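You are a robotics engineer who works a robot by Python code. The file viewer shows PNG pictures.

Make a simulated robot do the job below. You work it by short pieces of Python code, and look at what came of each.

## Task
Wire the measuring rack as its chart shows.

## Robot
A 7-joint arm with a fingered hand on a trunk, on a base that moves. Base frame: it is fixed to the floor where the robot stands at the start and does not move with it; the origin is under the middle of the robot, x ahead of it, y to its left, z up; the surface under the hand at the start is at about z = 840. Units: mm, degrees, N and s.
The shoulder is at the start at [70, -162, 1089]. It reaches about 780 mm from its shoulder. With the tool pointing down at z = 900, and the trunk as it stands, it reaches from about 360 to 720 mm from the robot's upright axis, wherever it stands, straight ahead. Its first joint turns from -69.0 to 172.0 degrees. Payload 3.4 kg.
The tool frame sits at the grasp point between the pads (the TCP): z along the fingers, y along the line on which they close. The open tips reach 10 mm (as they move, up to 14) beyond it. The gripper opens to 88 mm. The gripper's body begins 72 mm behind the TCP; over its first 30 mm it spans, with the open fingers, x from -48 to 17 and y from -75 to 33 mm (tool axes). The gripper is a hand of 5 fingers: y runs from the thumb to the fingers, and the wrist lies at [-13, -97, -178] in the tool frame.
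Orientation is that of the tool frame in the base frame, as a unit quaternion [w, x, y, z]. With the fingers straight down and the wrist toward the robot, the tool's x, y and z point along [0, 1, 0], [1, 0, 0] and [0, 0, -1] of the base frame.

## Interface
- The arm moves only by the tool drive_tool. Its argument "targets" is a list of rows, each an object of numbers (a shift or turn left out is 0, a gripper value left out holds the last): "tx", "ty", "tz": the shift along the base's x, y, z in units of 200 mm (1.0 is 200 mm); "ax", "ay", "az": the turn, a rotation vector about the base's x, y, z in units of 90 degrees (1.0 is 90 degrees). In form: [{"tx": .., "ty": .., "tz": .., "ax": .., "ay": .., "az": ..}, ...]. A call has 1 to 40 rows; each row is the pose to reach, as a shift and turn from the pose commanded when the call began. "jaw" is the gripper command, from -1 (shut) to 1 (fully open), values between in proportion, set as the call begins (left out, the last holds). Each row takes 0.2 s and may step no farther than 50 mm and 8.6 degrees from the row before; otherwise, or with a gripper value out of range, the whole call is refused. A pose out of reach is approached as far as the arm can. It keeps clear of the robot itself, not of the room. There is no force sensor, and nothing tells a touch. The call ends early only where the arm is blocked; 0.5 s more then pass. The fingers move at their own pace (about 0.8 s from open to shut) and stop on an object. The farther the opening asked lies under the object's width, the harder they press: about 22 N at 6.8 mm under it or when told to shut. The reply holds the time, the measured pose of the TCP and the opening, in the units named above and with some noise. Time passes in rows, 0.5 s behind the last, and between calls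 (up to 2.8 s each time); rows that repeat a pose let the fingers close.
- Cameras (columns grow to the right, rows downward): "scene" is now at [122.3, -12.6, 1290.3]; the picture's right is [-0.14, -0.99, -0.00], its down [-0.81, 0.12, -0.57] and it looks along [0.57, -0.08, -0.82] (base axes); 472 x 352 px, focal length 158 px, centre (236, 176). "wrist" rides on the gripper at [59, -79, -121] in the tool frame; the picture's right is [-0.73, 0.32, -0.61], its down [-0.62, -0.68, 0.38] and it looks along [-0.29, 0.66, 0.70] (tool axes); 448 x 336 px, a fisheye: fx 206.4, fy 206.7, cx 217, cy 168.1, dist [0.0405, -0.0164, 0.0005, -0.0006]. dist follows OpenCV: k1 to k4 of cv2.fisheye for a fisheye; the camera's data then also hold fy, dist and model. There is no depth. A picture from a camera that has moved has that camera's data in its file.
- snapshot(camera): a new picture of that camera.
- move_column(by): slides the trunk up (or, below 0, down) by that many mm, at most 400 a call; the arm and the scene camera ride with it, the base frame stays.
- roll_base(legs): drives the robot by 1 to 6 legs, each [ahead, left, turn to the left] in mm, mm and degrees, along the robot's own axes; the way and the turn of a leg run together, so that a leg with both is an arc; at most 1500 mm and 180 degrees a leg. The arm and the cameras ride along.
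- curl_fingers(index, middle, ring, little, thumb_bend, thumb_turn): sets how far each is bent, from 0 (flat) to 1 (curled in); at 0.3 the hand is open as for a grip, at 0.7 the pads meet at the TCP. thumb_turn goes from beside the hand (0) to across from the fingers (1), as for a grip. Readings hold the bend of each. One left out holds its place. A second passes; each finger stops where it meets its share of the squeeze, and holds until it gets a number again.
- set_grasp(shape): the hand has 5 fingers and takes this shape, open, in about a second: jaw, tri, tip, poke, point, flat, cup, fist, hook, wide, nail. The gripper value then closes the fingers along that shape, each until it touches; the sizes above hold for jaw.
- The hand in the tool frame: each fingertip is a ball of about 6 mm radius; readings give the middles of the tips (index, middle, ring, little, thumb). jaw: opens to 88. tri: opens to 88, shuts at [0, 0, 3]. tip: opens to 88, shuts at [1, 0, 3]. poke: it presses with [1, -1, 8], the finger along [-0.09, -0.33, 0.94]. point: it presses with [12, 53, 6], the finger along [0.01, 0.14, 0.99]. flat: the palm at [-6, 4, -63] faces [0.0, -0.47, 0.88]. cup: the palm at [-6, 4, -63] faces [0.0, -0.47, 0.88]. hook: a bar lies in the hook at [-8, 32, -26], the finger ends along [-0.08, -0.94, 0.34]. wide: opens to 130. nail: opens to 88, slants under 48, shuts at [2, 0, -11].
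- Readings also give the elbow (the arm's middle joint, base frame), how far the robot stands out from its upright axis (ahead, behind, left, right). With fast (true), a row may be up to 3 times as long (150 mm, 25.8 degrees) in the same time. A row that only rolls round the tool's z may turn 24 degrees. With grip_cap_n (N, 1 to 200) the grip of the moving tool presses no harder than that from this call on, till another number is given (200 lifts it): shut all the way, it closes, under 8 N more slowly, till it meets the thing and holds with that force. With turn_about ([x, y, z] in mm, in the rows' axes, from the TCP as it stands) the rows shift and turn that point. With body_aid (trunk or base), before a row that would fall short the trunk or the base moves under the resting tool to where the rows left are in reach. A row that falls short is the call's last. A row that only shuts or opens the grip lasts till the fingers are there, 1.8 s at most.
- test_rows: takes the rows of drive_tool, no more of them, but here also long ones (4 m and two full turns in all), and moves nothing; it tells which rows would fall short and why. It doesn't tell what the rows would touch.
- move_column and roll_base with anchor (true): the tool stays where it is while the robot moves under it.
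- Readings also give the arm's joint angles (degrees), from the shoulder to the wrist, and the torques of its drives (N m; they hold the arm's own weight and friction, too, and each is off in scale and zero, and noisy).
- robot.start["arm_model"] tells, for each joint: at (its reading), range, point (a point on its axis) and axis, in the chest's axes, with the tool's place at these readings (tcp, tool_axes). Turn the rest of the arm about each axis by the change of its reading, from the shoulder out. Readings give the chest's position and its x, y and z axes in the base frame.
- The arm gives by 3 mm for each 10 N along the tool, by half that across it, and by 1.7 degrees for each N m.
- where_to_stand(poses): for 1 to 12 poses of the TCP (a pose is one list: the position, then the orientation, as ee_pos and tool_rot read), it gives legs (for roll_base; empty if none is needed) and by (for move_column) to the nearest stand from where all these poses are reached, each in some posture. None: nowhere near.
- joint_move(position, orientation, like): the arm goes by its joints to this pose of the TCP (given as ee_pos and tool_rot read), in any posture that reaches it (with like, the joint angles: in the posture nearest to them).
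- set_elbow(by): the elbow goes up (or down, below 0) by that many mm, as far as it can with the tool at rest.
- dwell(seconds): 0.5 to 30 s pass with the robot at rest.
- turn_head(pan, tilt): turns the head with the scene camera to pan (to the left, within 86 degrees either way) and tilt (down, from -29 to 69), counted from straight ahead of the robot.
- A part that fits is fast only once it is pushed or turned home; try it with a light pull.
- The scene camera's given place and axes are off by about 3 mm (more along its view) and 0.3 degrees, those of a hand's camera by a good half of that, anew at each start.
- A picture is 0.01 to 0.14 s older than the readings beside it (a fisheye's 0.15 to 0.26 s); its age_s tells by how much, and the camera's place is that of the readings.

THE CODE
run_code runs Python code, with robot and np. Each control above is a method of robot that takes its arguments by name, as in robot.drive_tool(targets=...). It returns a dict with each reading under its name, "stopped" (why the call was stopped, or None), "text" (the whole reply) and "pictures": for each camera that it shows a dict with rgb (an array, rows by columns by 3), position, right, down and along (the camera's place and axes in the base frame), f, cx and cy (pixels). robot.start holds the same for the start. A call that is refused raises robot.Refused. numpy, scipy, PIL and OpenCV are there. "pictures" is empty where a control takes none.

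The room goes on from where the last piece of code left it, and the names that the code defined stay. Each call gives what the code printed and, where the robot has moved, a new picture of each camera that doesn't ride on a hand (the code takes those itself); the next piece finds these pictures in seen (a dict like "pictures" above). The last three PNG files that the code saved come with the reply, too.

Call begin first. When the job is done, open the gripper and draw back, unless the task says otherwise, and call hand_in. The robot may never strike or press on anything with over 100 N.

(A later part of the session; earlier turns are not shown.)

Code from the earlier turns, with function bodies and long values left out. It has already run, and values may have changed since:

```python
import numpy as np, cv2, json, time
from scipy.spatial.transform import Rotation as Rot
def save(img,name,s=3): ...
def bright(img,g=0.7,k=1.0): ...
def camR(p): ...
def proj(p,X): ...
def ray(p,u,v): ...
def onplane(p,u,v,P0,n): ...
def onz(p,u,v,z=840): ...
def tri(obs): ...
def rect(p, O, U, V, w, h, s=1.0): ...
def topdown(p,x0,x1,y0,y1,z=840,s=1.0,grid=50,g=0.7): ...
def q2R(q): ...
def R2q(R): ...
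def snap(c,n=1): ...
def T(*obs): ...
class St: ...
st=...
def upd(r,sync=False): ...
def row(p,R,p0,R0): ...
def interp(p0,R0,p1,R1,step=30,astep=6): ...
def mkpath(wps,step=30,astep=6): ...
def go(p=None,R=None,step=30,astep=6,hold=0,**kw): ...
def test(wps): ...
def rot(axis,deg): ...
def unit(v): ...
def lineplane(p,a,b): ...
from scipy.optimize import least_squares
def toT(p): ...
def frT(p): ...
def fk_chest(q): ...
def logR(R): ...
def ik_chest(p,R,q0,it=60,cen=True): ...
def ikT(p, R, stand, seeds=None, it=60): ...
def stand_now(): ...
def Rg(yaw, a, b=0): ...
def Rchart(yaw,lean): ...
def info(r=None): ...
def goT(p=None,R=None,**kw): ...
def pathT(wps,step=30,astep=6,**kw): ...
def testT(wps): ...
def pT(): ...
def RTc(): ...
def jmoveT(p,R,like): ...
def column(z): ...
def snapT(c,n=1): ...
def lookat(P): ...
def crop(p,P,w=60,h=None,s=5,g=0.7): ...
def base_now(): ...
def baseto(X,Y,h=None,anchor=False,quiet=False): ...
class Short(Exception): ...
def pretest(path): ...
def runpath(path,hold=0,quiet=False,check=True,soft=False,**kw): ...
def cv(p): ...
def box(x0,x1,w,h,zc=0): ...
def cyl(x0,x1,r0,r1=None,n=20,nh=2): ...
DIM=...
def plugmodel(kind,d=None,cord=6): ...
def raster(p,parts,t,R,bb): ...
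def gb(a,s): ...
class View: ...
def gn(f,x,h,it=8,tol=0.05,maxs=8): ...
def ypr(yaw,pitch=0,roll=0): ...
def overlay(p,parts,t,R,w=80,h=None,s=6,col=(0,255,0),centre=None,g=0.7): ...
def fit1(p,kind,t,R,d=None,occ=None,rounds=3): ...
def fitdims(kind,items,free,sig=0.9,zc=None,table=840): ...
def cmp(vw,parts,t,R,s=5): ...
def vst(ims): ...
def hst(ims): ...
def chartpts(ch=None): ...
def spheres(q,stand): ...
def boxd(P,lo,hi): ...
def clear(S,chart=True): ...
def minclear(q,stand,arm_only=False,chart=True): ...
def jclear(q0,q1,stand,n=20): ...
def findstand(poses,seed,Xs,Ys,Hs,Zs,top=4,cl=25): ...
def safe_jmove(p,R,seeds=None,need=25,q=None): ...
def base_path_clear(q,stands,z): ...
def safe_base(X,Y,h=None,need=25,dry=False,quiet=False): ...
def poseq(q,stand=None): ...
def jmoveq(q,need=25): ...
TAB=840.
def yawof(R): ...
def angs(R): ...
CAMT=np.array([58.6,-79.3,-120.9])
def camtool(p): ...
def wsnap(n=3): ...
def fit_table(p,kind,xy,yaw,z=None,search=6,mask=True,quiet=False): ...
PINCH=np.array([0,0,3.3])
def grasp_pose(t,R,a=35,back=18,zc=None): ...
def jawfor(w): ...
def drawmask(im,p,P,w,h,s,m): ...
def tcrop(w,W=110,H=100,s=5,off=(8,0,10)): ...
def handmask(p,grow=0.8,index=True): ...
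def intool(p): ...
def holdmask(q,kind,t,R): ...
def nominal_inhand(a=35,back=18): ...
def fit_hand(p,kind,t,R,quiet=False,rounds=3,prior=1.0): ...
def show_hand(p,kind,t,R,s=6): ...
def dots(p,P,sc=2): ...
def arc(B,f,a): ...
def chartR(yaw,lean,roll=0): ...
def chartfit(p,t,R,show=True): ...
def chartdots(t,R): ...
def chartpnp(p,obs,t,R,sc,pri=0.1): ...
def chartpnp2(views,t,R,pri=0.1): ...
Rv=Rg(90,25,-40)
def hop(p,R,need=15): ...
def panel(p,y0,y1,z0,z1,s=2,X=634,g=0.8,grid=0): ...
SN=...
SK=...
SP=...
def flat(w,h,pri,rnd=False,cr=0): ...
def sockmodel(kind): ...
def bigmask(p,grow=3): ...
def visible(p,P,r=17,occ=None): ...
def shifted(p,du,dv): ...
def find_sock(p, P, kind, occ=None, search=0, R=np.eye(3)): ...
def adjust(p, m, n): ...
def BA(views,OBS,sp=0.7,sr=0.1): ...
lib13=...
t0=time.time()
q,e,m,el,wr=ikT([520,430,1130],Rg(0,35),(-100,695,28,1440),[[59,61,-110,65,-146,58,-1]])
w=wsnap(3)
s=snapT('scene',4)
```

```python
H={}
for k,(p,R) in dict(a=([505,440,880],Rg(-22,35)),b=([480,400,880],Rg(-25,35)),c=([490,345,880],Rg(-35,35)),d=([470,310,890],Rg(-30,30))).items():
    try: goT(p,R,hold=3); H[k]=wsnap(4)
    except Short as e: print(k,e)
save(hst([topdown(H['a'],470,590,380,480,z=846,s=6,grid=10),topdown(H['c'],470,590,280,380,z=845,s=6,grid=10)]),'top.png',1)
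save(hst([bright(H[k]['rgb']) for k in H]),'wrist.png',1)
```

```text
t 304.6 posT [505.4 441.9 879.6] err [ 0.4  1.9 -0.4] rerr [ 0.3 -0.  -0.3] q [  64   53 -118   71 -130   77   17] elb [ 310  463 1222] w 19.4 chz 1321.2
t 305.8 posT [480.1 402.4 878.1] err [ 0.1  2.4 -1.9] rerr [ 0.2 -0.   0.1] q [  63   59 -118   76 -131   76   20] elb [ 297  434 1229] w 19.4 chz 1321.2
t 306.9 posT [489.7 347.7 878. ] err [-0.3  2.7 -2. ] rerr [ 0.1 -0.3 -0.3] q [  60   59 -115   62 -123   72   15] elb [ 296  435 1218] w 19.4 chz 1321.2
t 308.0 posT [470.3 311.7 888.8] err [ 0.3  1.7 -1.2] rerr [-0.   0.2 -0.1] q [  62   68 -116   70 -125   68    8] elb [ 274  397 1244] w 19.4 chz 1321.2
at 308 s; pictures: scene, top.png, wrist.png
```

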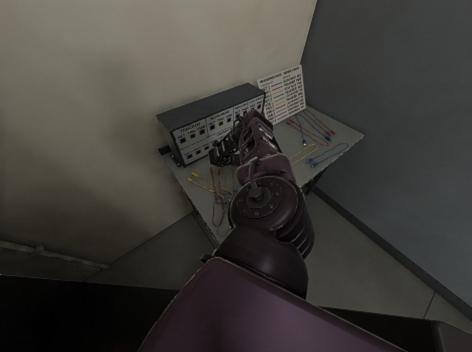

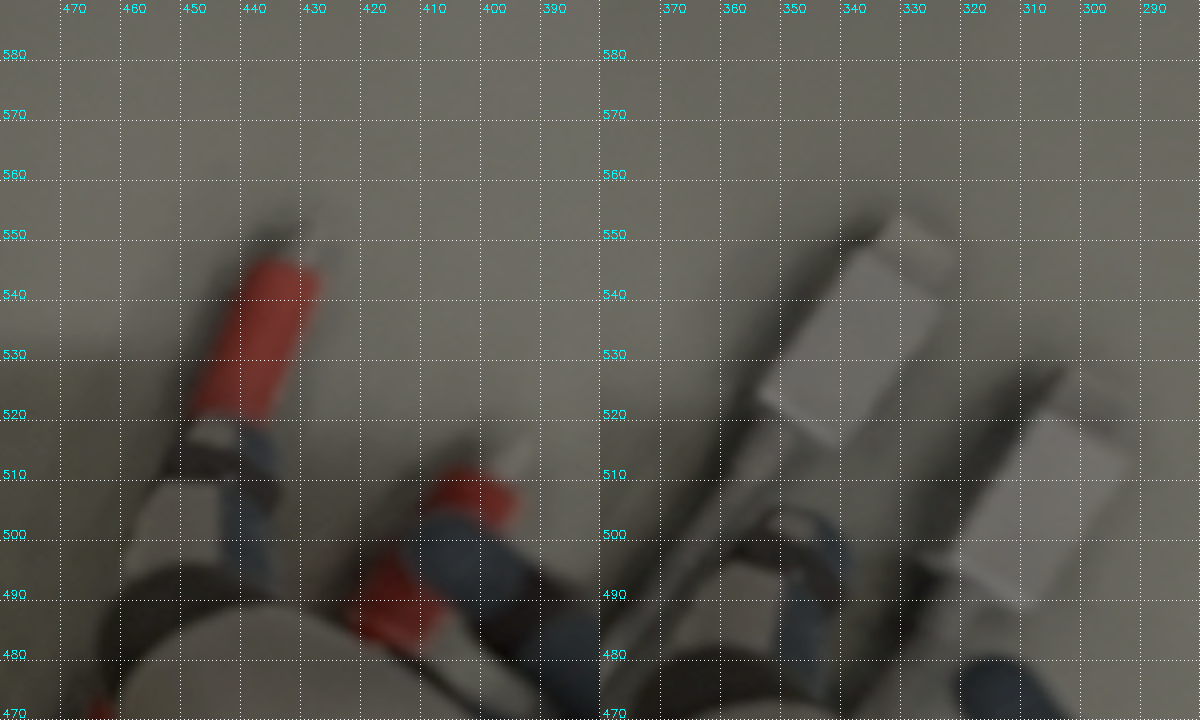

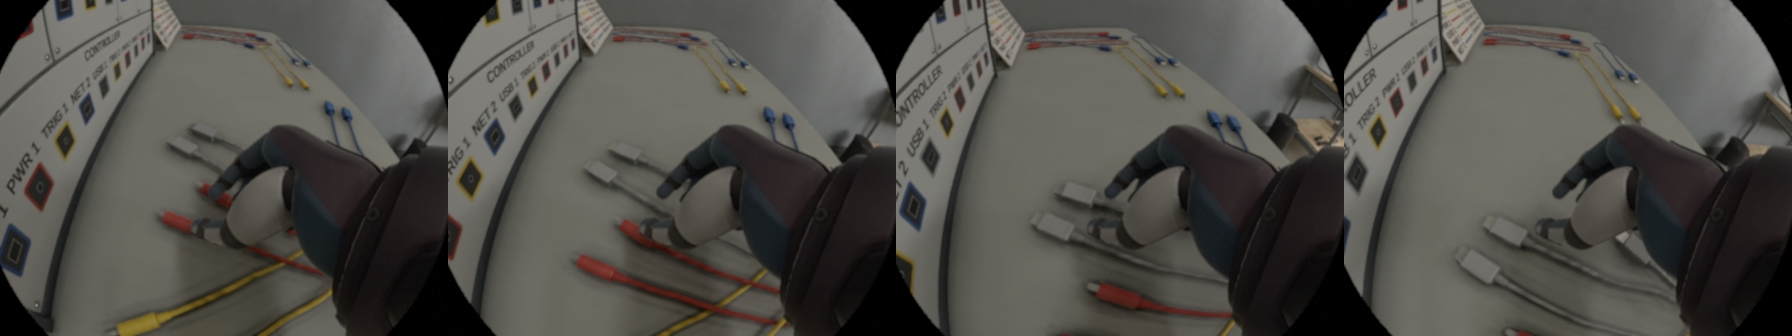

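```python
lib14='''
def adjust(p,m,n):
    q=dict(p); C=camR(p); q['position']=p['position']+C@m[:3]+n[:3]
    C=Rot.from_rotvec(np.radians(n[3:])).as_matrix()@C@Rot.from_rotvec(np.radians(m[3:])).as_matrix(); q['right'],q['down'],q['along']=C.T; return q
MOUNT=np.array([0,0,0,0.14,0.06,0.02])
if 'FILLED' not in globals(): FILLED={}
def rackpose(p,occ=None,quiet=False,maxd=330,skip=(),sp=0.8):
    occ=bigmask(p) if occ is None else occ; q=adjust(p,MOUNT,np.zeros(6)); ob=[]
    for j in range(20):
        d=SP[j]-q['position']
        if j in FILLED or j in skip or np.linalg.norm(d)>maxd or d[0]/np.linalg.norm(d)<0.17 or not visible(q,SP[j],15,occ): continue
        uv,e,Hs=find_sock(q,SP[j],SK[j],occ,search=3,R=RK)
        if e<9: 
            C=np.linalg.inv(Hs+1e-6*np.eye(2))*e*e*25+np.eye(2)*0.08**2; ob.append((j,uv,np.linalg.cholesky(np.linalg.inv(C)).T))
    def f(n):
        a=adjust(p,MOUNT,n); return np.r_[np.concatenate([L@(proj(a,SP[j])-uv) for j,uv,L in ob]+[np.zeros(0)]),n/[sp,sp,sp,.12,.12,.12]]
    s=least_squares(f,np.zeros(6),loss='soft_l1',f_scale=1.5); a=adjust(p,MOUNT,s.x)
    if not quiet: print('rackpose',[o[0] for o in ob],s.x.round(2),'chi',np.sqrt((s.fun[:-6]**2).mean()).round(2) if ob else None)
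    a['nsock']=len(ob); return a
_runpath0=runpath if 'free' not in runpath.__code__.co_varnames else _runpath0
if not hasattr(st,'n'): st.n=1
def upd(r,sync=False):
    st.last=r; st.mp=np.array(r['ee_pos']); st.mR=q2R(r['tool_rot']); st.q=np.array(r['joint angles'])
    if sync or st.p is None: st.p=st.mp.copy(); st.R=st.mR.copy(); st.n=1
    return r
def runpath(path,hold=0,quiet=False,free=True,**kw):
    p0=st.p.copy(); r=_runpath0(path,hold,True,**kw)
    if free and st.ok and np.linalg.norm(st.p-p0)>12 and np.linalg.norm(st.mp-st.p)<4:
        st.n=min(st.n+1,7); st.p=st.p+(st.mp-st.p)/st.n
        st.R=Rot.from_rotvec(logR(st.mR@st.R.T)/st.n).as_matrix()@st.R
    if not quiet: info()
    return r
'''
open('lib14.py','w').write(lib14); exec(lib14)
HC={k:rackpose(H[k]) for k in H}
DIM['pwr']=[30,12.5,12.5,9.5,5.5,5.5]; DIM['usb']=[30,16,8,12,12,4.5]
itp=[];itu=[]
for k,xy,yaw in (('a',[544,433],-21),('b',[544,433],-21),('c',[508,399],-35)):
    itp.append((HC[k],)+fit_table(HC[k],'pwr',xy,yaw,search=3))
for k,xy,yaw in (('c',[543,329],-34),('d',[543,329],-34),('c',[517,299],-36),('b',[543,329],-34),('b',[517,299],-36)):
    itu.append((HC[k],)+fit_table(HC[k],'usb',xy,yaw,search=3))
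dp,pp,vp=fitdims('pwr',itp[1:],[0,1,3,4],sig=1.05); du,pu,vu=fitdims('usb',itu,[0,1,2,3,4,5],sig=1.05)
save(vst([cmp(vp[0],plugmodel('pwr',dp),*pp[0]),cmp(vp[1],plugmodel('pwr',dp),*pp[1]),cmp(vu[0],plugmodel('usb',du),*pu[0]),cmp(vu[1],plugmodel('usb',du),*pu[1])]),'fit.png',1)
```

```text
rackpose [1, 2, 3, 4] [-0.22  0.79  1.16  0.06 -0.03 -0.25] chi 0.49
rackpose [2, 3, 4, 5] [ 0.42 -0.62  0.07  0.2  -0.02 -0.14] chi 0.52
rackpose [4, 5, 6] [-0.08 -0.06  0.36  0.05 -0.01 -0.18] chi 0.51
rackpose [5, 6, 7] [-0.29  0.95 -0.26  0.07  0.03 -0.07] chi 0.42
fit pwr [543.4 432.6 846.2] -21.4 rms 2.7
fit pwr [543.2 432.7 846.2] -22.8 rms 2.5
fit pwr [507.9 399.7 846.2] -35.1 rms 1.8
fit usb [542.9 330.8 844. ] -36.4 rms 3.4
fit usb [542.3 332.4 844. ] -36.2 rms 3.1
fit usb [516.8 301.  844. ] -33.9 rms 3.5
fit usb [542.6 329.3 844. ] -38.0 rms 3.0
fit usb [517.5 299.5 844. ] -33.0 rms 3.3
pwr [29.98 12.37 12.37  8.81  5.42  5.42] 1.6921338679929756
pwr [29.98 12.37 12.37  8.81  5.42  5.42] 1.6880478625298605
    [543.22 432.68 846.18] -22.8
    [508.01 399.61 846.18] -35.1
usb [29.54 16.04 10.31 10.35 11.65  3.19] 2.05845947501094
usb [29.47 15.81 11.    9.36 11.91  4.9 ] 2.0971777619193697
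    [542.48 332.61 845.5 ] -36.0
    [541.56 333.28 845.5 ] -36.4
    [516.95 303.3  845.5 ] -33.4
    [541.79 332.16 845.5 ] -37.4
    [516.81 303.1  845.5 ] -32.9
at 308 s; pictures: fit.png
```

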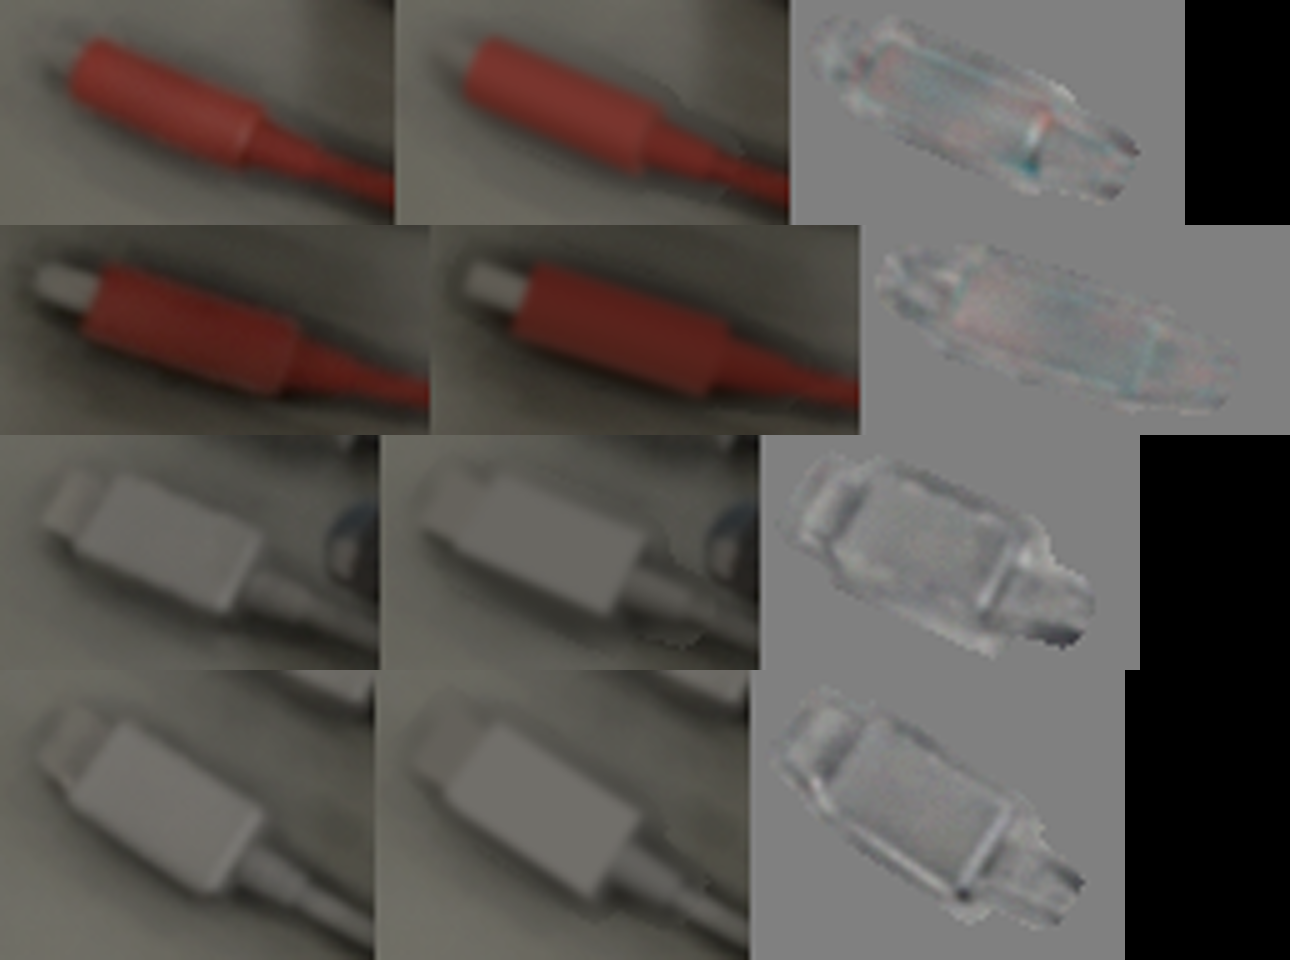

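```python
DIM['pwr']=[30,12.4,12.4,9.2,5.5,5.5]; DIM['usb']=[29.6,16,11,9.6,12,4.5]
tP,RP=np.array([543.3,432.6,846.2]),ypr(-22.2)
gp,gR=grasp_pose(tP,RP,zc=848.3)
goT(gp+[0,0,25],gR,hold=2,jaw=jawfor(24))
H['e']=wsnap(3)
goT(gp+[0,0,6],step=6,hold=1); print(st.last['fingertips'][0],st.last['fingertips'][4])
goT(gp,step=3,hold=2); print(st.last['fingertips'][0],st.last['fingertips'][4])
H['f']=w1=wsnap(4)
go(hold=4,jaw=-1,grip_cap_n=5,quiet=True); print(st.last['fingertips'][0],st.last['fingertips'][4]); w2=wsnap(4)
go(hold=3,jaw=-1,grip_cap_n=200); print(st.last['fingertips'][0],st.last['fingertips'][4]); w3=wsnap(4)
goT(gp+[0,0,25],step=5,hold=2); print(st.last['fingertips'][0],st.last['fingertips'][4]); w4=wsnap(4)
for k in 'ef':
    a=rackpose(H[k]); fit_table(a,'pwr',tP,-22,search=0)
save(hst([tcrop(w,84,72,5) for w in (w1,w2,w3,w4)]),'fit.png',1)
```

```text
t 309.6 posT [521.6 439.5 874.5] err [-1.6 -0.3 -0.8] rerr [-0.1  0.1 -0.1] q [  63   50 -116   63 -128   75   13] elb [ 312  481 1209] w 23.0 chz 1321.4
t 310.7 posT [526.2 440.1 855.5] err [ 0.9  0.  -1. ] rerr [-0.   0.2 -0.1] q [  60   47 -116   56 -127   72   12] elb [ 308  490 1196] w 23.0 chz 1321.4
[-0.2, 17.6, 3.1] [-0.4, -19.4, 3.7]
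t 311.8 posT [526.4 440.9 851.4] err [1.6 0.8 0.4] rerr [ 0.1  0.  -0.2] q [  59   46 -116   54 -127   71   11] elb [ 308  500 1191] w 23.1 chz 1321.4
[-0.2, 17.6, 3.1] [-0.4, -19.4, 3.7]
[1.1, 10.6, 3.5] [1.4, -10.3, 1.8]
t 314.2 posT [526.6 440.6 851.6] err [1.7 0.5 0.6] rerr [ 0.1  0.  -0.2] q [  59   46 -116   54 -127   71   11] elb [ 308  500 1191] w 6.1 chz 1321.4
[1.1, 8.6, 2.8] [0.9, -8.7, 2.8]
t 315.8 posT [526.3 440.5 875.5] err [ 1.1  0.3 -0.4] rerr [ 0.1  0.  -0.1] q [  63   50 -116   62 -128   74   12] elb [ 311  483 1212] w 6.5 chz 1321.4
[1.1, 8.6, 2.8] [1.7, -8.9, 1.8]
rackpose [1, 2, 3, 4, 5] [ 0.65  0.66  1.19  0.17 -0.06 -0.24] chi 0.49
fit pwr [543.3 433.3 846.2] -33.1 rms 4.3
rackpose [1, 2, 3, 4, 5] [-0.72  0.24  0.33  0.02  0.01 -0.28] chi 0.29
fit pwr [544.  434.1 846.2] -20.1 rms 5.8
at 317 s; pictures: scene, fit.png
```

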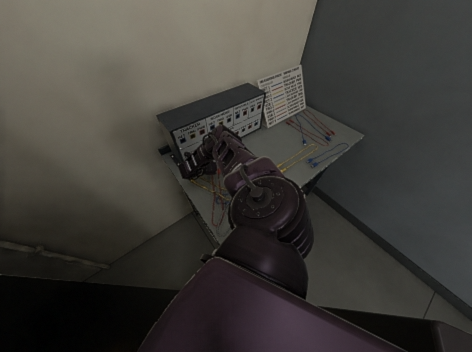

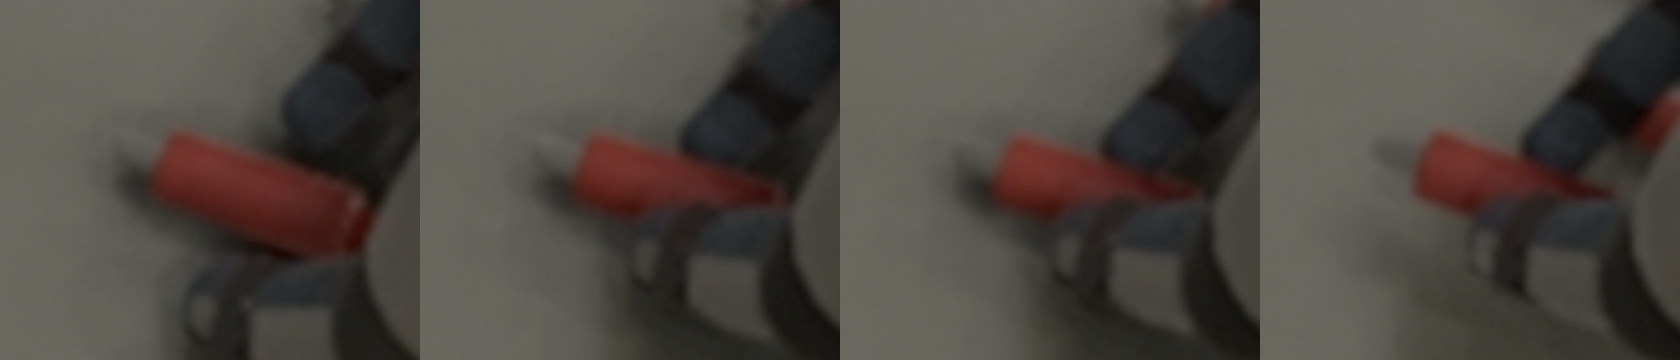

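```python
def show_hand(p,kind,t,R,s=6):
    q=intool(p); q['hold']=True; P=t+R@[-10,0,0]
    im=drawmask(overlay(q,plugmodel(kind),t,R,84,72,s),q,P,84,72,s,holdmask(q,kind,t,R)); c=proj(q,P)
    for k in (0,4):
        f=p['tips'][k]; uv=(proj(q,f)-c+[42,36])*s; cv2.circle(im,(int(uv[0]),int(uv[1])),int(s*206*6/np.linalg.norm(f-CAMT)),(255,255,0),1)
    return im
a=rackpose(H['f']); tf,Rf=fit_table(a,'pwr',tP,-22,search=0); tt,Rt=camtool(a)
th0,Rh0=Rt.T@(tf-tt),Rt.T@Rf; print('tool at',tt,'plug in tool',th0,'pinch in plug',Rh0.T@(PINCH-th0))
ims=[show_hand(w1,'pwr',th0,Rh0)]
for w in (w2,w3,w4):
    th,Rh=fit_hand(w,'pwr',th0,Rh0); ims.append(show_hand(w,'pwr',th,Rh))
save(vst([hst(ims[:2]),hst(ims[2:])]),'fit.png',1)
```

```text
rackpose [1, 2, 3, 4, 5] [-0.72  0.24  0.33  0.02  0.01 -0.28] chi 0.29
fit pwr [544.  434.1 846.2] -20.1 rms 5.8
tool at [525.3  440.4  850.41] plug in tool [13.77 -1.34 14.74] pinch in plug [-17.88  -0.57   1.5 ]
inhand tip [19.56  0.76 22.08] ypr vs a=35 [-2.8 -4.3  0.4] pinch in plug [-17.8  -0.2   3.1] rms 4.3
inhand tip [19.24  0.29 22.2 ] ypr vs a=35 [-1.9 -4.   0.3] pinch in plug [-17.6  -0.3   3.5] rms 5.4
inhand tip [19.91  1.51 21.58] ypr vs a=35 [-4.6 -2.7  0.4] pinch in plug [-17.7  -0.3   3.2] rms 5.4
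at 317 s; pictures: fit.png
```

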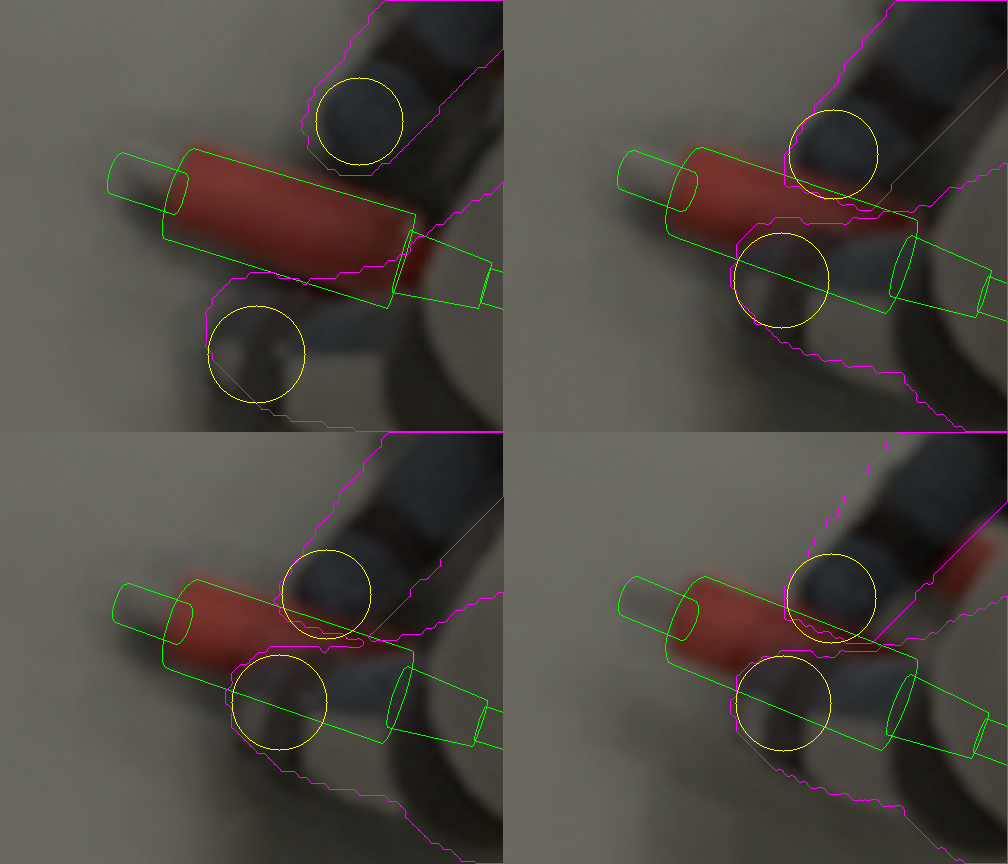

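```python
lib15='''
def chroma(I):
    I=I.astype(np.float32); L=I.mean(-1); d=L+8
    return np.stack([L,70*(I[...,0]-I[...,1])/d,70*(I[...,2]-(I[...,0]+I[...,1])/2)/d],-1)
class CView(View):
    def __init__(s,p,parts,t,R,margin=4,occ=None,sig=1.05,wl=0.3):
        View.__init__(s,p,parts,t,R,margin,occ,sig); s.rgb=s.I; s.I=chroma(s.I)*np.array([wl,1,1],np.float32); s.y=s.I[s.m]
        nb=sum(q['B'].shape[1] for q in parts); M=np.zeros((nb,2),np.float32); o=0
        for i,q in enumerate(parts):
            k=q['B'].shape[1]; M[o:o+(k if q['kind']=='box' else 3),int(i==len(parts)-1)]=1; o+=k
        s.M=M; s.nb=nb
    def res(s,parts,t,R,p=None,full=False):
        Bs,sil=raster(p or s.p,parts,t,R,s.bb)
        A=gb(np.concatenate([Bs,(1-sil)[...,None]*s.G],-1),s.sig); A2=np.concatenate([A[...,:s.nb]@s.M,A[...,s.nb:s.nb+3]],-1)
        mu=s.y.mean(0); y=(s.y-mu)*s.w[:,None]; out=[]
        for a,yy in ((A,y[:,:1]),(A2,y[:,1:])):
            Am=(a[s.m]*s.w[:,None]).astype(float); c=np.linalg.solve(Am.T@Am+0.01*np.eye(Am.shape[1]),Am.T@yy)
            out.append(a@c if full else Am@c-yy)
        out=np.concatenate(out,-1)
        return out+mu if full else out
def mkview(kind,*a,**k): return (View if kind=='usb' else CView)(*a,**k)
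def fit_table(p,kind,xy,yaw,z=None,search=6,mask=True,quiet=False):
    z=TAB+DIM[kind][2]/2 if z is None else z
    parts=plugmodel(kind); t=np.array([xy[0],xy[1],z],float); R=ypr(yaw); occ=handmask(p) if mask else None
    if search:
        vw=mkview(kind,p,parts,t,R,margin=int(4+search*1.3),occ=occ,sig=1.5); vw.G=vw.G[...,:6]; best=None
        for dx in np.arange(-search,search+1,3):
            for dy in np.arange(-search,search+1,3):
                for da in (-8,0,8):
                    R1=ypr(yaw+da); t1=t+[dx,dy,0]+(R1-R)@np.array([15.,0,0]); e=(vw.res(parts,t1,R1)**2).sum()
                    if best is None or e<best[0]: best=(e,t1,R1)
        t,R=best[1:]
    for k in range(3):
        vw=mkview(kind,p,parts,t,R,margin=5 if k==0 else 4,occ=occ,sig=1.05)
        if k: vw.reweight(parts,t,R,k=10)
        x,r,H=gn(lambda x:vw.res(parts,t+[x[0],x[1],0],rot([0,0,1],x[2])@R).ravel(),np.zeros(3),[.3,.3,1],it=6)
        t=t+[x[0],x[1],0]; R=rot([0,0,1],x[2])@R
    e=vw.reweight(parts,t,R); st.vw=vw
    if not quiet: print('fit',kind,t.round(1),round(yawof(R),1),'rms',round(float(e),1))
    return t,R
def holdmask(q,kind,t,R):
    q=dict(q); q['hold']=False; return handmask(q,grow=1.2)
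def fit_hand(p,kind,t0,R0,quiet=False,rounds=3,sig=(1.,0.4,0.4,4,4,2),start=None):
    # prior: the pinch point of the plug stays (along, across, up), and its pitch, yaw, roll
    q=intool(p); parts=plugmodel(kind); rnd=kind in('trig','pwr'); pin=np.array([0.8,-0.3,2.6]); c0=R0.T@(pin-t0); sig=np.array(sig,float)
    def P(x):
        R=R0@Rot.from_rotvec(np.radians([0 if rnd else x[5],-x[3],x[4]])).as_matrix(); return pin+R0@x[:3]-R@c0,R
    n=5 if rnd else 6; x=np.zeros(n) if start is None else np.array(start[:n])
    for k in range(rounds):
        t,R=P(x); vw=mkview(kind,q,parts,t,R,margin=5 if k==0 else 3,occ=holdmask(q,kind,t,R),sig=1.05)
        if k: vw.reweight(parts,t,R,k=10)
        x,r,H=gn(lambda x:np.r_[vw.res(parts,*P(x)).ravel(),x/sig[:n]*18],x,[.3,.3,.3,1,1,1.5][:n],it=7)
    t,R=P(x); e=vw.reweight(parts,t,R); tip=t+R@[DIM[kind][3],0,0]
    if not quiet: print('inhand tip',tip.round(2),'px',proj(q,tip).round(2),'ypr vs a=35',angs(Rg(0,35)@R).round(1),'dx',x.round(1),'rms',round(float(e),1))
    st.vw=vw; st.hx=x
    return t,R
'''
open('lib15.py','w').write(lib15); exec(lib15)
for k in 'abef':
    a=rackpose(H[k],quiet=True); tf,Rf=fit_table(a,'pwr',tP,-22,search=0)
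tt,Rt=camtool(a); th0,Rh0=Rt.T@(tf-tt),Rt.T@Rf; print('tool at',tt,'plug in tool',th0,'pinch in plug',Rh0.T@(PINCH-th0),angs(Rg(0,35)@Rh0))
ims=[show_hand(w1,'pwr',th0,Rh0)]
for w in (w2,w3,w4):
    th,Rh=fit_hand(w,'pwr',th0,Rh0); ims.append(show_hand(w,'pwr',th,Rh))
save(vst([hst(ims[:2]),hst(ims[2:])]),'fit.png',1)
```

```text
fit pwr [543.6 432.7 846.2] -21.2 rms 5.0
fit pwr [543.4 432.8 846.2] -22.7 rms 3.6
fit pwr [543.  432.3 846.2] -25.1 rms 6.1
fit pwr [543.3 432.6 846.2] -22.8 rms 4.6
tool at [525.3  440.4  850.41] plug in tool [13.7   0.29 14.7 ] pinch in plug [-17.76   0.23   1.5 ] [-0.23  0.07  0.18]
inhand tip [19.76  0.84 21.7 ] px [176.43 198.24] ypr vs a=35 [-1.  -4.4  0.2] dx [ 0.1 -0.1 -0.2 -4.4 -0.8] rms 4.2
inhand tip [18.5   1.56 22.88] px [177.35 198.85] ypr vs a=35 [-3.3 -8.  -0. ] dx [ 0.1  0.2 -0.2 -8.1 -3. ] rms 4.1
inhand tip [19.13  2.78 21.97] px [177.91 196.95] ypr vs a=35 [-5.9 -5.5 -0.1] dx [-0.   0.2 -0.3 -5.5 -5.7] rms 4.4
at 317 s; pictures: fit.png
```

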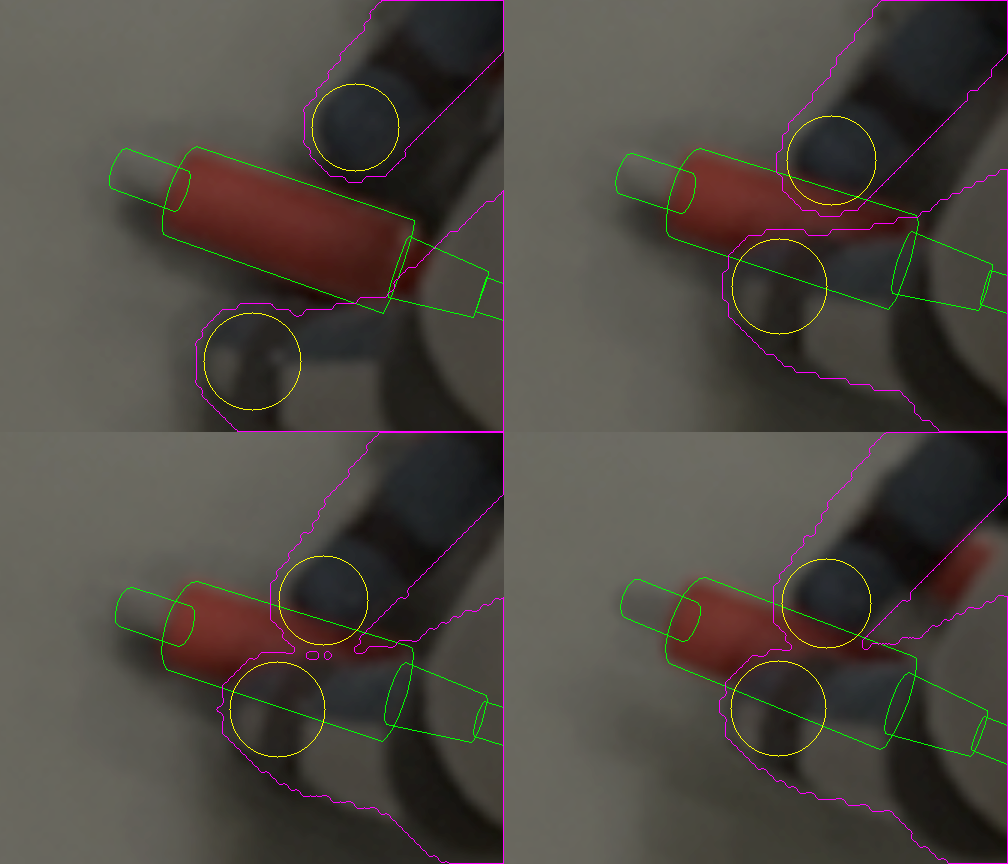

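```python
lib16='''
def fit2d(p,kind,t,R,occ=None,quiet=True):
    # image shift of the plug, as a turn about the camera's place and about the line of sight
    q=intool(p); parts=plugmodel(kind); c=t+R@[-4,0,0]; v=unit(c-CAMT); e1=unit(R[:,0]-v*(v@R[:,0])); e2=np.cross(v,e1)
    def P(x):
        Q=Rot.from_rotvec(v*np.radians(x[2])).as_matrix(); return c+Q@(t-c)+e1*x[0]+e2*x[1],Q@R
    x=np.zeros(3)
    for k in range(3):
        t1,R1=P(x); vw=mkview(kind,q,parts,t1,R1,margin=5 if k==0 else 3,occ=holdmask(q,kind,t1,R1),sig=1.05)
        if k: vw.reweight(parts,t1,R1,k=10)
        x,r,H=gn(lambda x:np.r_[vw.res(parts,*P(x)).ravel(),x[2]*2],x,[.3,.3,1],it=7)
    t1,R1=P(x); e=vw.reweight(parts,t1,R1); st.vw=vw
    if not quiet: print('fit2d along,across,turn',x.round(2),'rms',round(float(e),1))
    return t1,R1,x
def fit_hand(p,kind,t0,R0,quiet=False,sig=(1.,0.3,0.4,2.5,1.5)):
    q=intool(p); t1,R1,x2=fit2d(p,kind,t0,R0); pin=np.array([0.8,-0.3,2.6]); c0=R0.T@(pin-t0); sig=np.array(sig,float)
    def P(x):
        R=R0@Rot.from_rotvec(np.radians([0,-x[3],x[4]])).as_matrix(); return pin+R0@x[:3]-R@c0,R
    L=np.array([[0,0,0],[-22,0,0.]]); uv=proj(q,L@R1.T+t1); W=np.array([[1/0.1],[1/0.6]])
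    def f(x):
        t,R=P(x); return np.r_[((proj(q,L@R.T+t)-uv)*W).ravel(),x/sig]
    x=least_squares(f,np.zeros(5)).x; t,R=P(x); tip=t+R@[DIM[kind][3],0,0]
    if not quiet: print('inhand 2d',x2.round(2),'-> dx',x.round(1),'tip',tip.round(2),'ypr vs a=35',angs(Rg(0,35)@R).round(1))
    return t,R
def tool_for(tip,Rp,kind,th,Rh):
    # tool pose that puts the plug's tip at `tip` with orientation Rp
    Rt=Rp@Rh.T; return np.array(tip)-Rt@(th+Rh@[DIM[kind][3],0,0]),Rt
def sockpt(j,d,dy=0,dz=0): return SP[j]+RK@np.array([d,dy,dz],float)
def plugmask(p,kind,th,Rh,grow=4):
    q=intool(p); m=np.zeros((336,448),np.uint8)
    for a in plugmodel(kind): cv2.fillConvexPoly(m,cv2.convexHull(proj(q,a['v']@Rh.T+th).round().astype(np.int32)),1)
    return cv2.dilate(m,np.ones((2*grow+1,2*grow+1),np.uint8))>0
def show_ins(a,j,kind,th,Rh,w=100,h=90,s=6,lines=True,mirror=False,g=0.6):
    tt,Rt=camtool(a); t,R=tt+Rt@th,Rt@Rh; C=t+R@[6,0,0]
    if not lines: return crop(a,C,w,h,s,g)
    im=overlay(a,plugmodel(kind),t,R,w,h,s,centre=C,g=g); c=proj(a,C)
    for q in sockmodel(kind)[1:]:
        uv=(proj(a,q['v']@RK.T+SP[j])-c+[w/2,h/2])*s; cv2.polylines(im,[uv.round().astype(np.int32)],True,(0,200,255),1)
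    if mirror:
        for q in plugmodel(kind)[2:]:
            v=q['v']@R.T+t; v=v-2*((v-SP[j])@RK[:,0])[:,None]*RK[:,0]; uv=(proj(a,v)-c+[w/2,h/2])*s; cv2.polylines(im,[cv2.convexHull(uv.round().astype(np.int32))],True,(255,255,0),1)
    return im
def tiprel(a,j,kind,th,Rh):
    tt,Rt=camtool(a); return RK.T@(tt+Rt@(th+Rh@[DIM[kind][3],0,0])-SP[j]),angs(RK.T@Rt@Rh)
'''
open('lib16.py','w').write(lib16); exec(lib16)
for w in (w1,w2,w3,w4): th,Rh=fit_hand(w,'pwr',th0,Rh0)
j=1; kind='pwr'
p,R=tool_for(sockpt(j,-30),RK,kind,th,Rh)
pathT([([545,441,895],None),(p,R)],step=15,astep=4,hold=3)
I1=wsnap(4); th,Rh=fit_hand(I1,kind,th0,Rh0)
a1=rackpose(I1,bigmask(I1)|plugmask(I1,kind,th,Rh)); print(tiprel(a1,j,kind,th,Rh))
p,R=tool_for(sockpt(j,-8),RK,kind,th,Rh); goT(p,R,step=6,hold=3)
I2=wsnap(6); th,Rh=fit_hand(I2,kind,th0,Rh0)
a2=rackpose(I2,bigmask(I2)|plugmask(I2,kind,th,Rh)); print(tiprel(a2,j,kind,th,Rh))
save(hst([show_ins(a2,j,kind,th,Rh,lines=False,s=8),show_ins(a2,j,kind,th,Rh,mirror=True,s=8)]),'fit.png',1); save(bright(I2['rgb']),'wrist.png',2)
```

```text
inhand 2d [-0.02 -0.02  0.05] -> dx [-0.  0. -0. -0.  0.] tip [21.22  0.32 19.98] ypr vs a=35 [-0.2  0.1  0.2]
inhand 2d [-0.21 -0.31 -1.83] -> dx [-0.1  0.  -0.  -1.2  0.8] tip [20.77 -0.06 20.36] ypr vs a=35 [ 0.6 -1.2  0.2]
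inhand 2d [-0.37 -0.61 -1.74] -> dx [-0.2  0.1 -0.1 -1.6  1. ] tip [20.48 -0.3  20.54] ypr vs a=35 [ 0.8 -1.5  0.2]
inhand 2d [-0.38  0.19  2.58] -> dx [-0.4  0.1 -0.1  1.1 -1. ] tip [21.16  0.76 19.37] ypr vs a=35 [-1.3  1.2  0.2]
t 319.1 posT [582.  444.3 903.1] err [ 0.4  0.2 -1.9] rerr [ 0.2  0.1 -0.1] q [  68   56 -119   65 -140   61   -3] elb [ 312  455 1238] w 6.5 chz 1321.4
inhand 2d [-0.34 -1.1  -1.18] -> dx [-0.1  0.4 -0.4 -2.   1.4] tip [20.31 -0.68 20.88] ypr vs a=35 [ 1.2 -1.9  0.2]
rackpose [0, 1, 2, 3, 4, 11] [ 0.12  1.47 -0.13 -0.03 -0.02 -0.29] chi 0.66
(array([-30.21,   1.75,  -2.8 ]), array([ 2.01, -3.16,  0.11]))
t 321.3 posT [604.1 444.4 905. ] err [ 0.9  0.6 -0.6] rerr [ 0.2 -0.2  0.1] q [  66   52 -118   57 -139   59   -2] elb [ 315  475 1226] w 6.6 chz 1321.4
inhand 2d [ 0.59 -0.26  1.13] -> dx [ 0.6  0.2 -0.2  0.4  0. ] tip [21.74  0.13 20.29] ypr vs a=35 [-0.2  0.5  0.2]
rackpose [0, 2, 3, 4, 11, 12, 13] [ 0.96  0.26 -0.19 -0.08  0.06 -0.2 ] chi 0.77
(array([-6.9 , -0.88,  1.15]), array([-1.53,  2.42, -0.01]))
at 321 s; pictures: scene, fit.png, wrist.png
```

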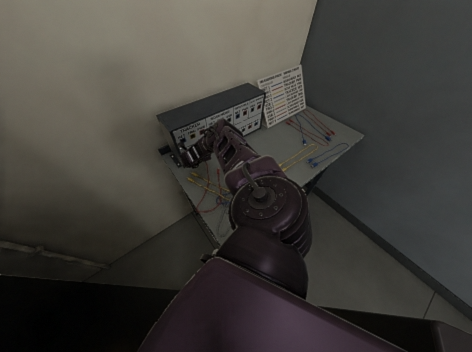

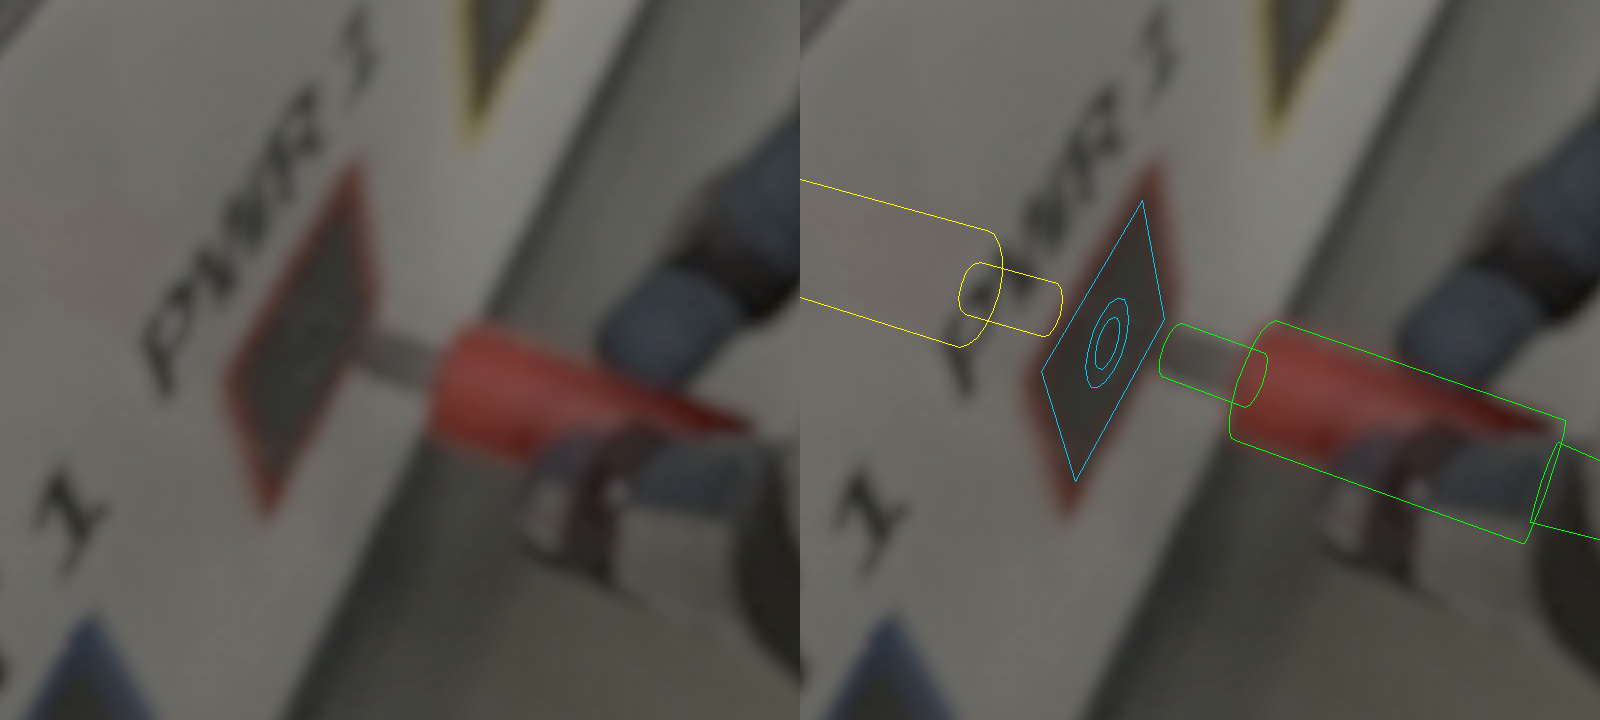

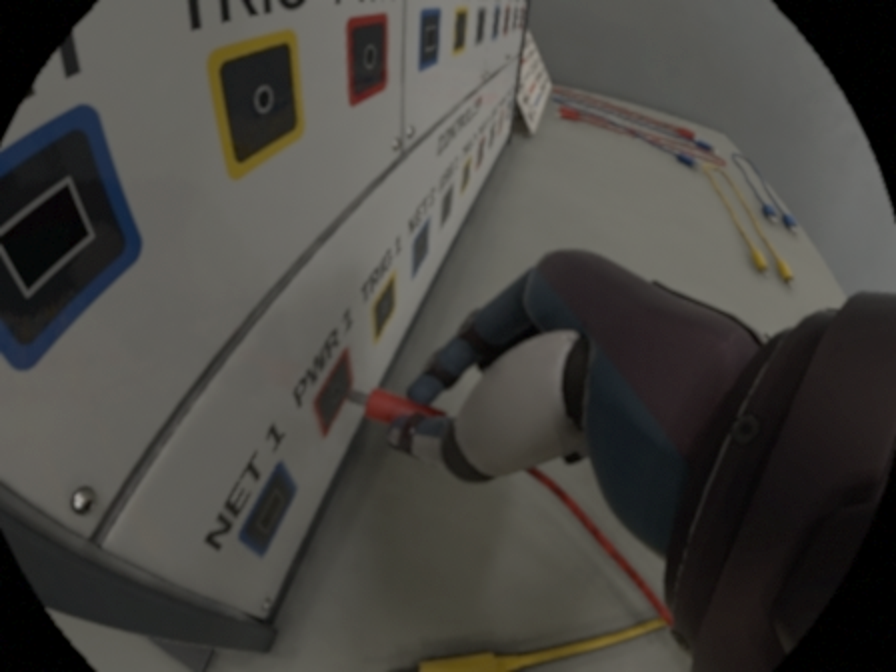

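```python
def chrom_crop(w,s=8,bb=(168,186,52,40),ch=1,k=4):
    u,v,W_,H_=bb; c=chroma(w['rgb'][v:v+H_,u:u+W_])[...,ch]; c=cv2.resize(c,None,fx=s,fy=s,interpolation=cv2.INTER_CUBIC)
    im=np.repeat(np.clip(c*k,0,255).astype(np.uint8)[...,None],3,2); im[::8*s//2,::4]=(0,255,0); im[::4,::8*s//2]=(0,255,0); return im
save(vst([hst([chrom_crop(w) for w in (w1,w2,w3)]),hst([chrom_crop(w) for w in (w4,I1,I2)])]),'fit.png',1)
for wl in (0.3,0.1,0.0):
    CView.__init__.__defaults__=(4,None,1.05,wl)
    print(wl,[fit2d(w,kind,th0,Rh0)[2].round(2).tolist() for w in (w1,w2,w3,w4,I1,I2)])
```

```text
0.3 [[-0.02, -0.02, 0.05], [-0.21, -0.31, -1.83], [-0.37, -0.61, -1.74], [-0.38, 0.19, 2.58], [-0.34, -1.1, -1.18], [0.59, -0.26, 1.13]]
0.1 [[-0.01, 0.01, 0.1], [-0.21, -0.33, -1.79], [-0.4, -0.68, -1.83], [-0.38, 0.21, 2.68], [-0.34, -1.1, -1.09], [0.58, -0.27, 1.05]]
0.0 [[-0.01, 0.01, 0.1], [-0.22, -0.28, -1.51], [-0.37, -0.61, -1.7], [-0.38, 0.21, 2.69], [-0.34, -1.09, -1.06], [0.59, -0.31, 1.03]]
at 321 s; pictures: fit.png
```

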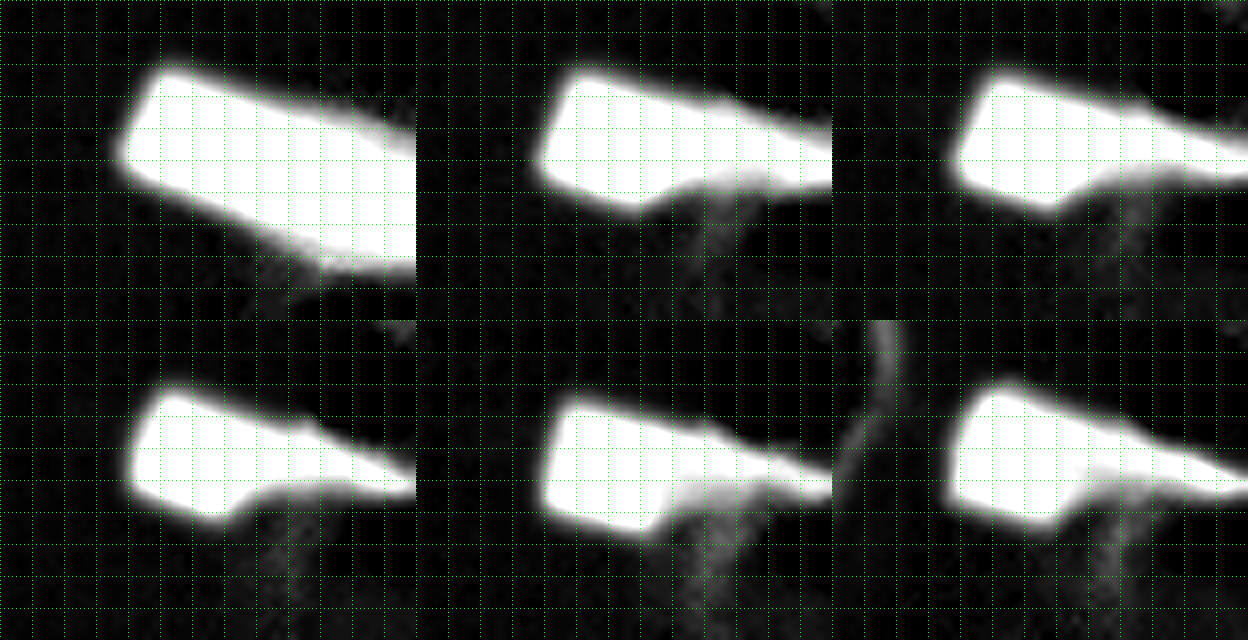

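```python
CView.__init__.__defaults__=(4,None,1.05,0.2)
lib17='''
class Job: pass
def measure(J,n=3,quiet=False):
    I=wsnap(n); J.th,J.Rh=fit_hand(I,J.kind,J.th0,J.Rh0,quiet=quiet)
    a=rackpose(I,bigmask(I)|plugmask(I,J.kind,J.th,J.Rh),quiet=quiet); J.a=a
    J.rel,J.ang=tiprel(a,J.j,J.kind,J.th,J.Rh); J.log.append((a,J.th.copy(),J.Rh.copy(),pT(),RTc()))
    tt,Rt=camtool(a)
    print('  tip rel',J.rel.round(2),'ang',J.ang.round(1),'| true-cmd',(tt-pT()).round(2),'tips',st.last['fingertips'][0],st.last['fingertips'][4],'w',st.last['grip_width'])
    return J.rel
def servo(J,d,dy=0,dz=0,turn=False,step=3,hold=2):
    # move so that the tip comes to depth d, from the last measurement
    tt,Rt=camtool(J.a); tl=J.th+J.Rh@[DIM[J.kind][3],0,0]
    if turn:
        Rw=RK@J.Rh.T; dR=Rw@Rt.T
    else: dR=np.eye(3)
    tip_now=tt+Rt@tl; Rn=dR@RTc(); pn=pT()+RTc()@tl+(sockpt(J.j,d,dy,dz)-tip_now)-Rn@tl
    goT(pn,Rn,step=step,astep=2,hold=hold,quiet=True,free=False)
def push(d,dy=0,dz=0,step=1.5,hold=1):
    goT(pT()+RK@np.array([d,dy,dz],float),step=step,hold=hold,quiet=True,free=False)
def pic(J,s=5,lines=True): return show_ins(J.a,J.j,J.kind,J.th,J.Rh,76,70,s,lines=lines)
'''
open('lib17.py','w').write(lib17); exec(lib17)
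J=Job(); J.j=1; J.kind='pwr'; J.th0,J.Rh0=th0,Rh0; J.log=[]
ims=[]
measure(J); servo(J,-5,turn=True); measure(J); servo(J,-2); measure(J); ims.append(pic(J))
tq=np.array(st.last['joint torques'])
for k in range(3):
    push(2); measure(J,quiet=True); ims.append(pic(J)); print('dtq',np.array(st.last['joint torques'])-tq)
save(hst(ims),'fit.png',1)
```

```text
inhand 2d [ 0.59 -0.26  1.2 ] -> dx [ 0.6  0.2 -0.2  0.4  0. ] tip [21.74  0.14 20.28] ypr vs a=35 [-0.2  0.5  0.2]
rackpose [0, 2, 3, 4, 11, 12, 13] [ 0.97  0.25 -0.19 -0.07  0.07 -0.2 ] chi 0.75
  tip rel [-6.9  -0.89  1.16] ang [-1.5  2.4 -0. ] | true-cmd [ 0.14 -0.07 -0.11] tips [2.1, 9.2, 1.7] [2.2, -9.0, 2.2] w 6.6
inhand 2d [1.03 0.49 5.24] -> dx [ 0.8  0.1 -0.1  3.2 -1.8] tip [22.77  1.08 19.34] ypr vs a=35 [-2.   3.2  0.2]
rackpose [0, 2, 3, 4, 11, 12, 13, 14, 15] [ 0.04  0.21 -0.45 -0.06  0.17 -0.31] chi 0.61
  tip rel [-4.34 -1.6   1.59] ang [-1.9  2.7 -0. ] | true-cmd [ 0.49 -0.69  0.13] tips [2.1, 9.2, 1.7] [2.2, -9.0, 2.2] w 6.6
inhand 2d [1.2  0.88 6.06] -> dx [ 0.9  0.   0.   4.1 -2.4] tip [23.15  1.45 18.96] ypr vs a=35 [-2.6  4.1  0.3]
rackpose [0, 2, 3, 4, 11] [-0.5  -0.75 -0.13 -0.22  0.16 -0.43] chi 0.59
  tip rel [-2.27 -0.71 -0.02] ang [-2.5  3.7 -0.1] | true-cmd [ 0.11 -1.   -0.46] tips [2.1, 9.2, 1.7] [3.6, -8.9, 3.2] w 6.6
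  tip rel [-3.77  4.08 -5.87] ang [ 3.7 -6.2  0.2] | true-cmd [ 0.26 -0.55 -0.21] tips [0.3, 6.4, 3.9] [0.9, -5.2, 2.6] w 0.0
dtq [ 0.57  0.07 -0.25  0.12 -0.09  0.03  0.03]
  tip rel [-3.2   5.46 -8.91] ang [  8.4 -11.9   0.7] | true-cmd [ 0.13 -1.36 -0.58] tips [3.8, -11.9, -4.3] [-4.0, 9.8, -5.1] w 0.0
dtq [ 0.92  0.15  0.01  0.2  -0.1   0.04  0.04]
  tip rel [ 2.72  1.24 -2.12] ang [ 1.1 -2.4 -0.1] | true-cmd [ 0.47 -0.64  0.2 ] tips [4.4, -14.9, -5.2] [-2.9, 11.0, -5.2] w 1.2
dtq [ 0.28  0.24 -0.34 -0.16 -0.09  0.02  0.02]
at 327 s; pictures: scene, fit.png
```

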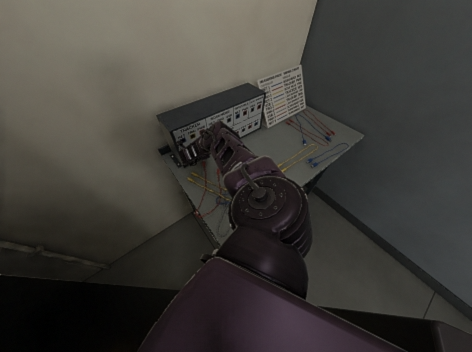

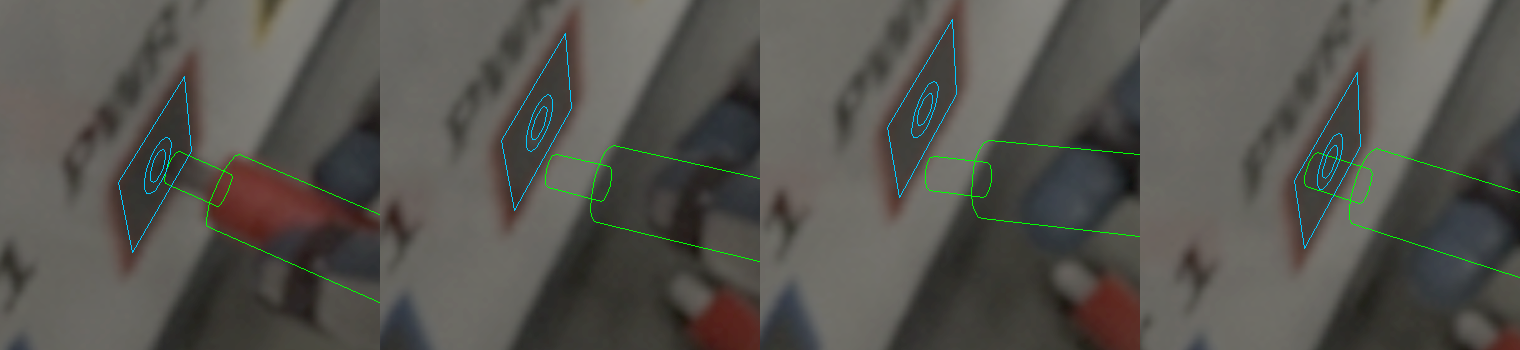

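```python
go(hold=3,jaw=jawfor(26),quiet=True)
goT([565,440,900],Rg(-5,35),step=15,hold=2)
w=wsnap(3); a=rackpose(w)
save(hst([cv2.resize(bright(w['rgb']),None,fx=1.7,fy=1.7,interpolation=cv2.INTER_CUBIC),topdown(a,520,650,390,510,z=846,s=4.4,grid=10)]),'wrist.png',1)
save(hst([show_ins(l[0],1,'pwr',th0,Rh0,76,70,5,lines=False) for l in J.log[:4]]),'fit.png',1)
```

```text
t 329.7 posT [568.3 439.7 900.3] err [ 2.8 -0.2  0.3] rerr [-0.1  0.   0.2] q [  69   55 -121   68 -138   65    4] elb [ 312  458 1232] w 27.4 chz 1319.2
rackpose [0, 1, 2, 3, 4] [ 0.66  0.79  0.84  0.08 -0.06 -0.29] chi 1.06
at 330 s; pictures: scene, wrist.png, fit.png
```

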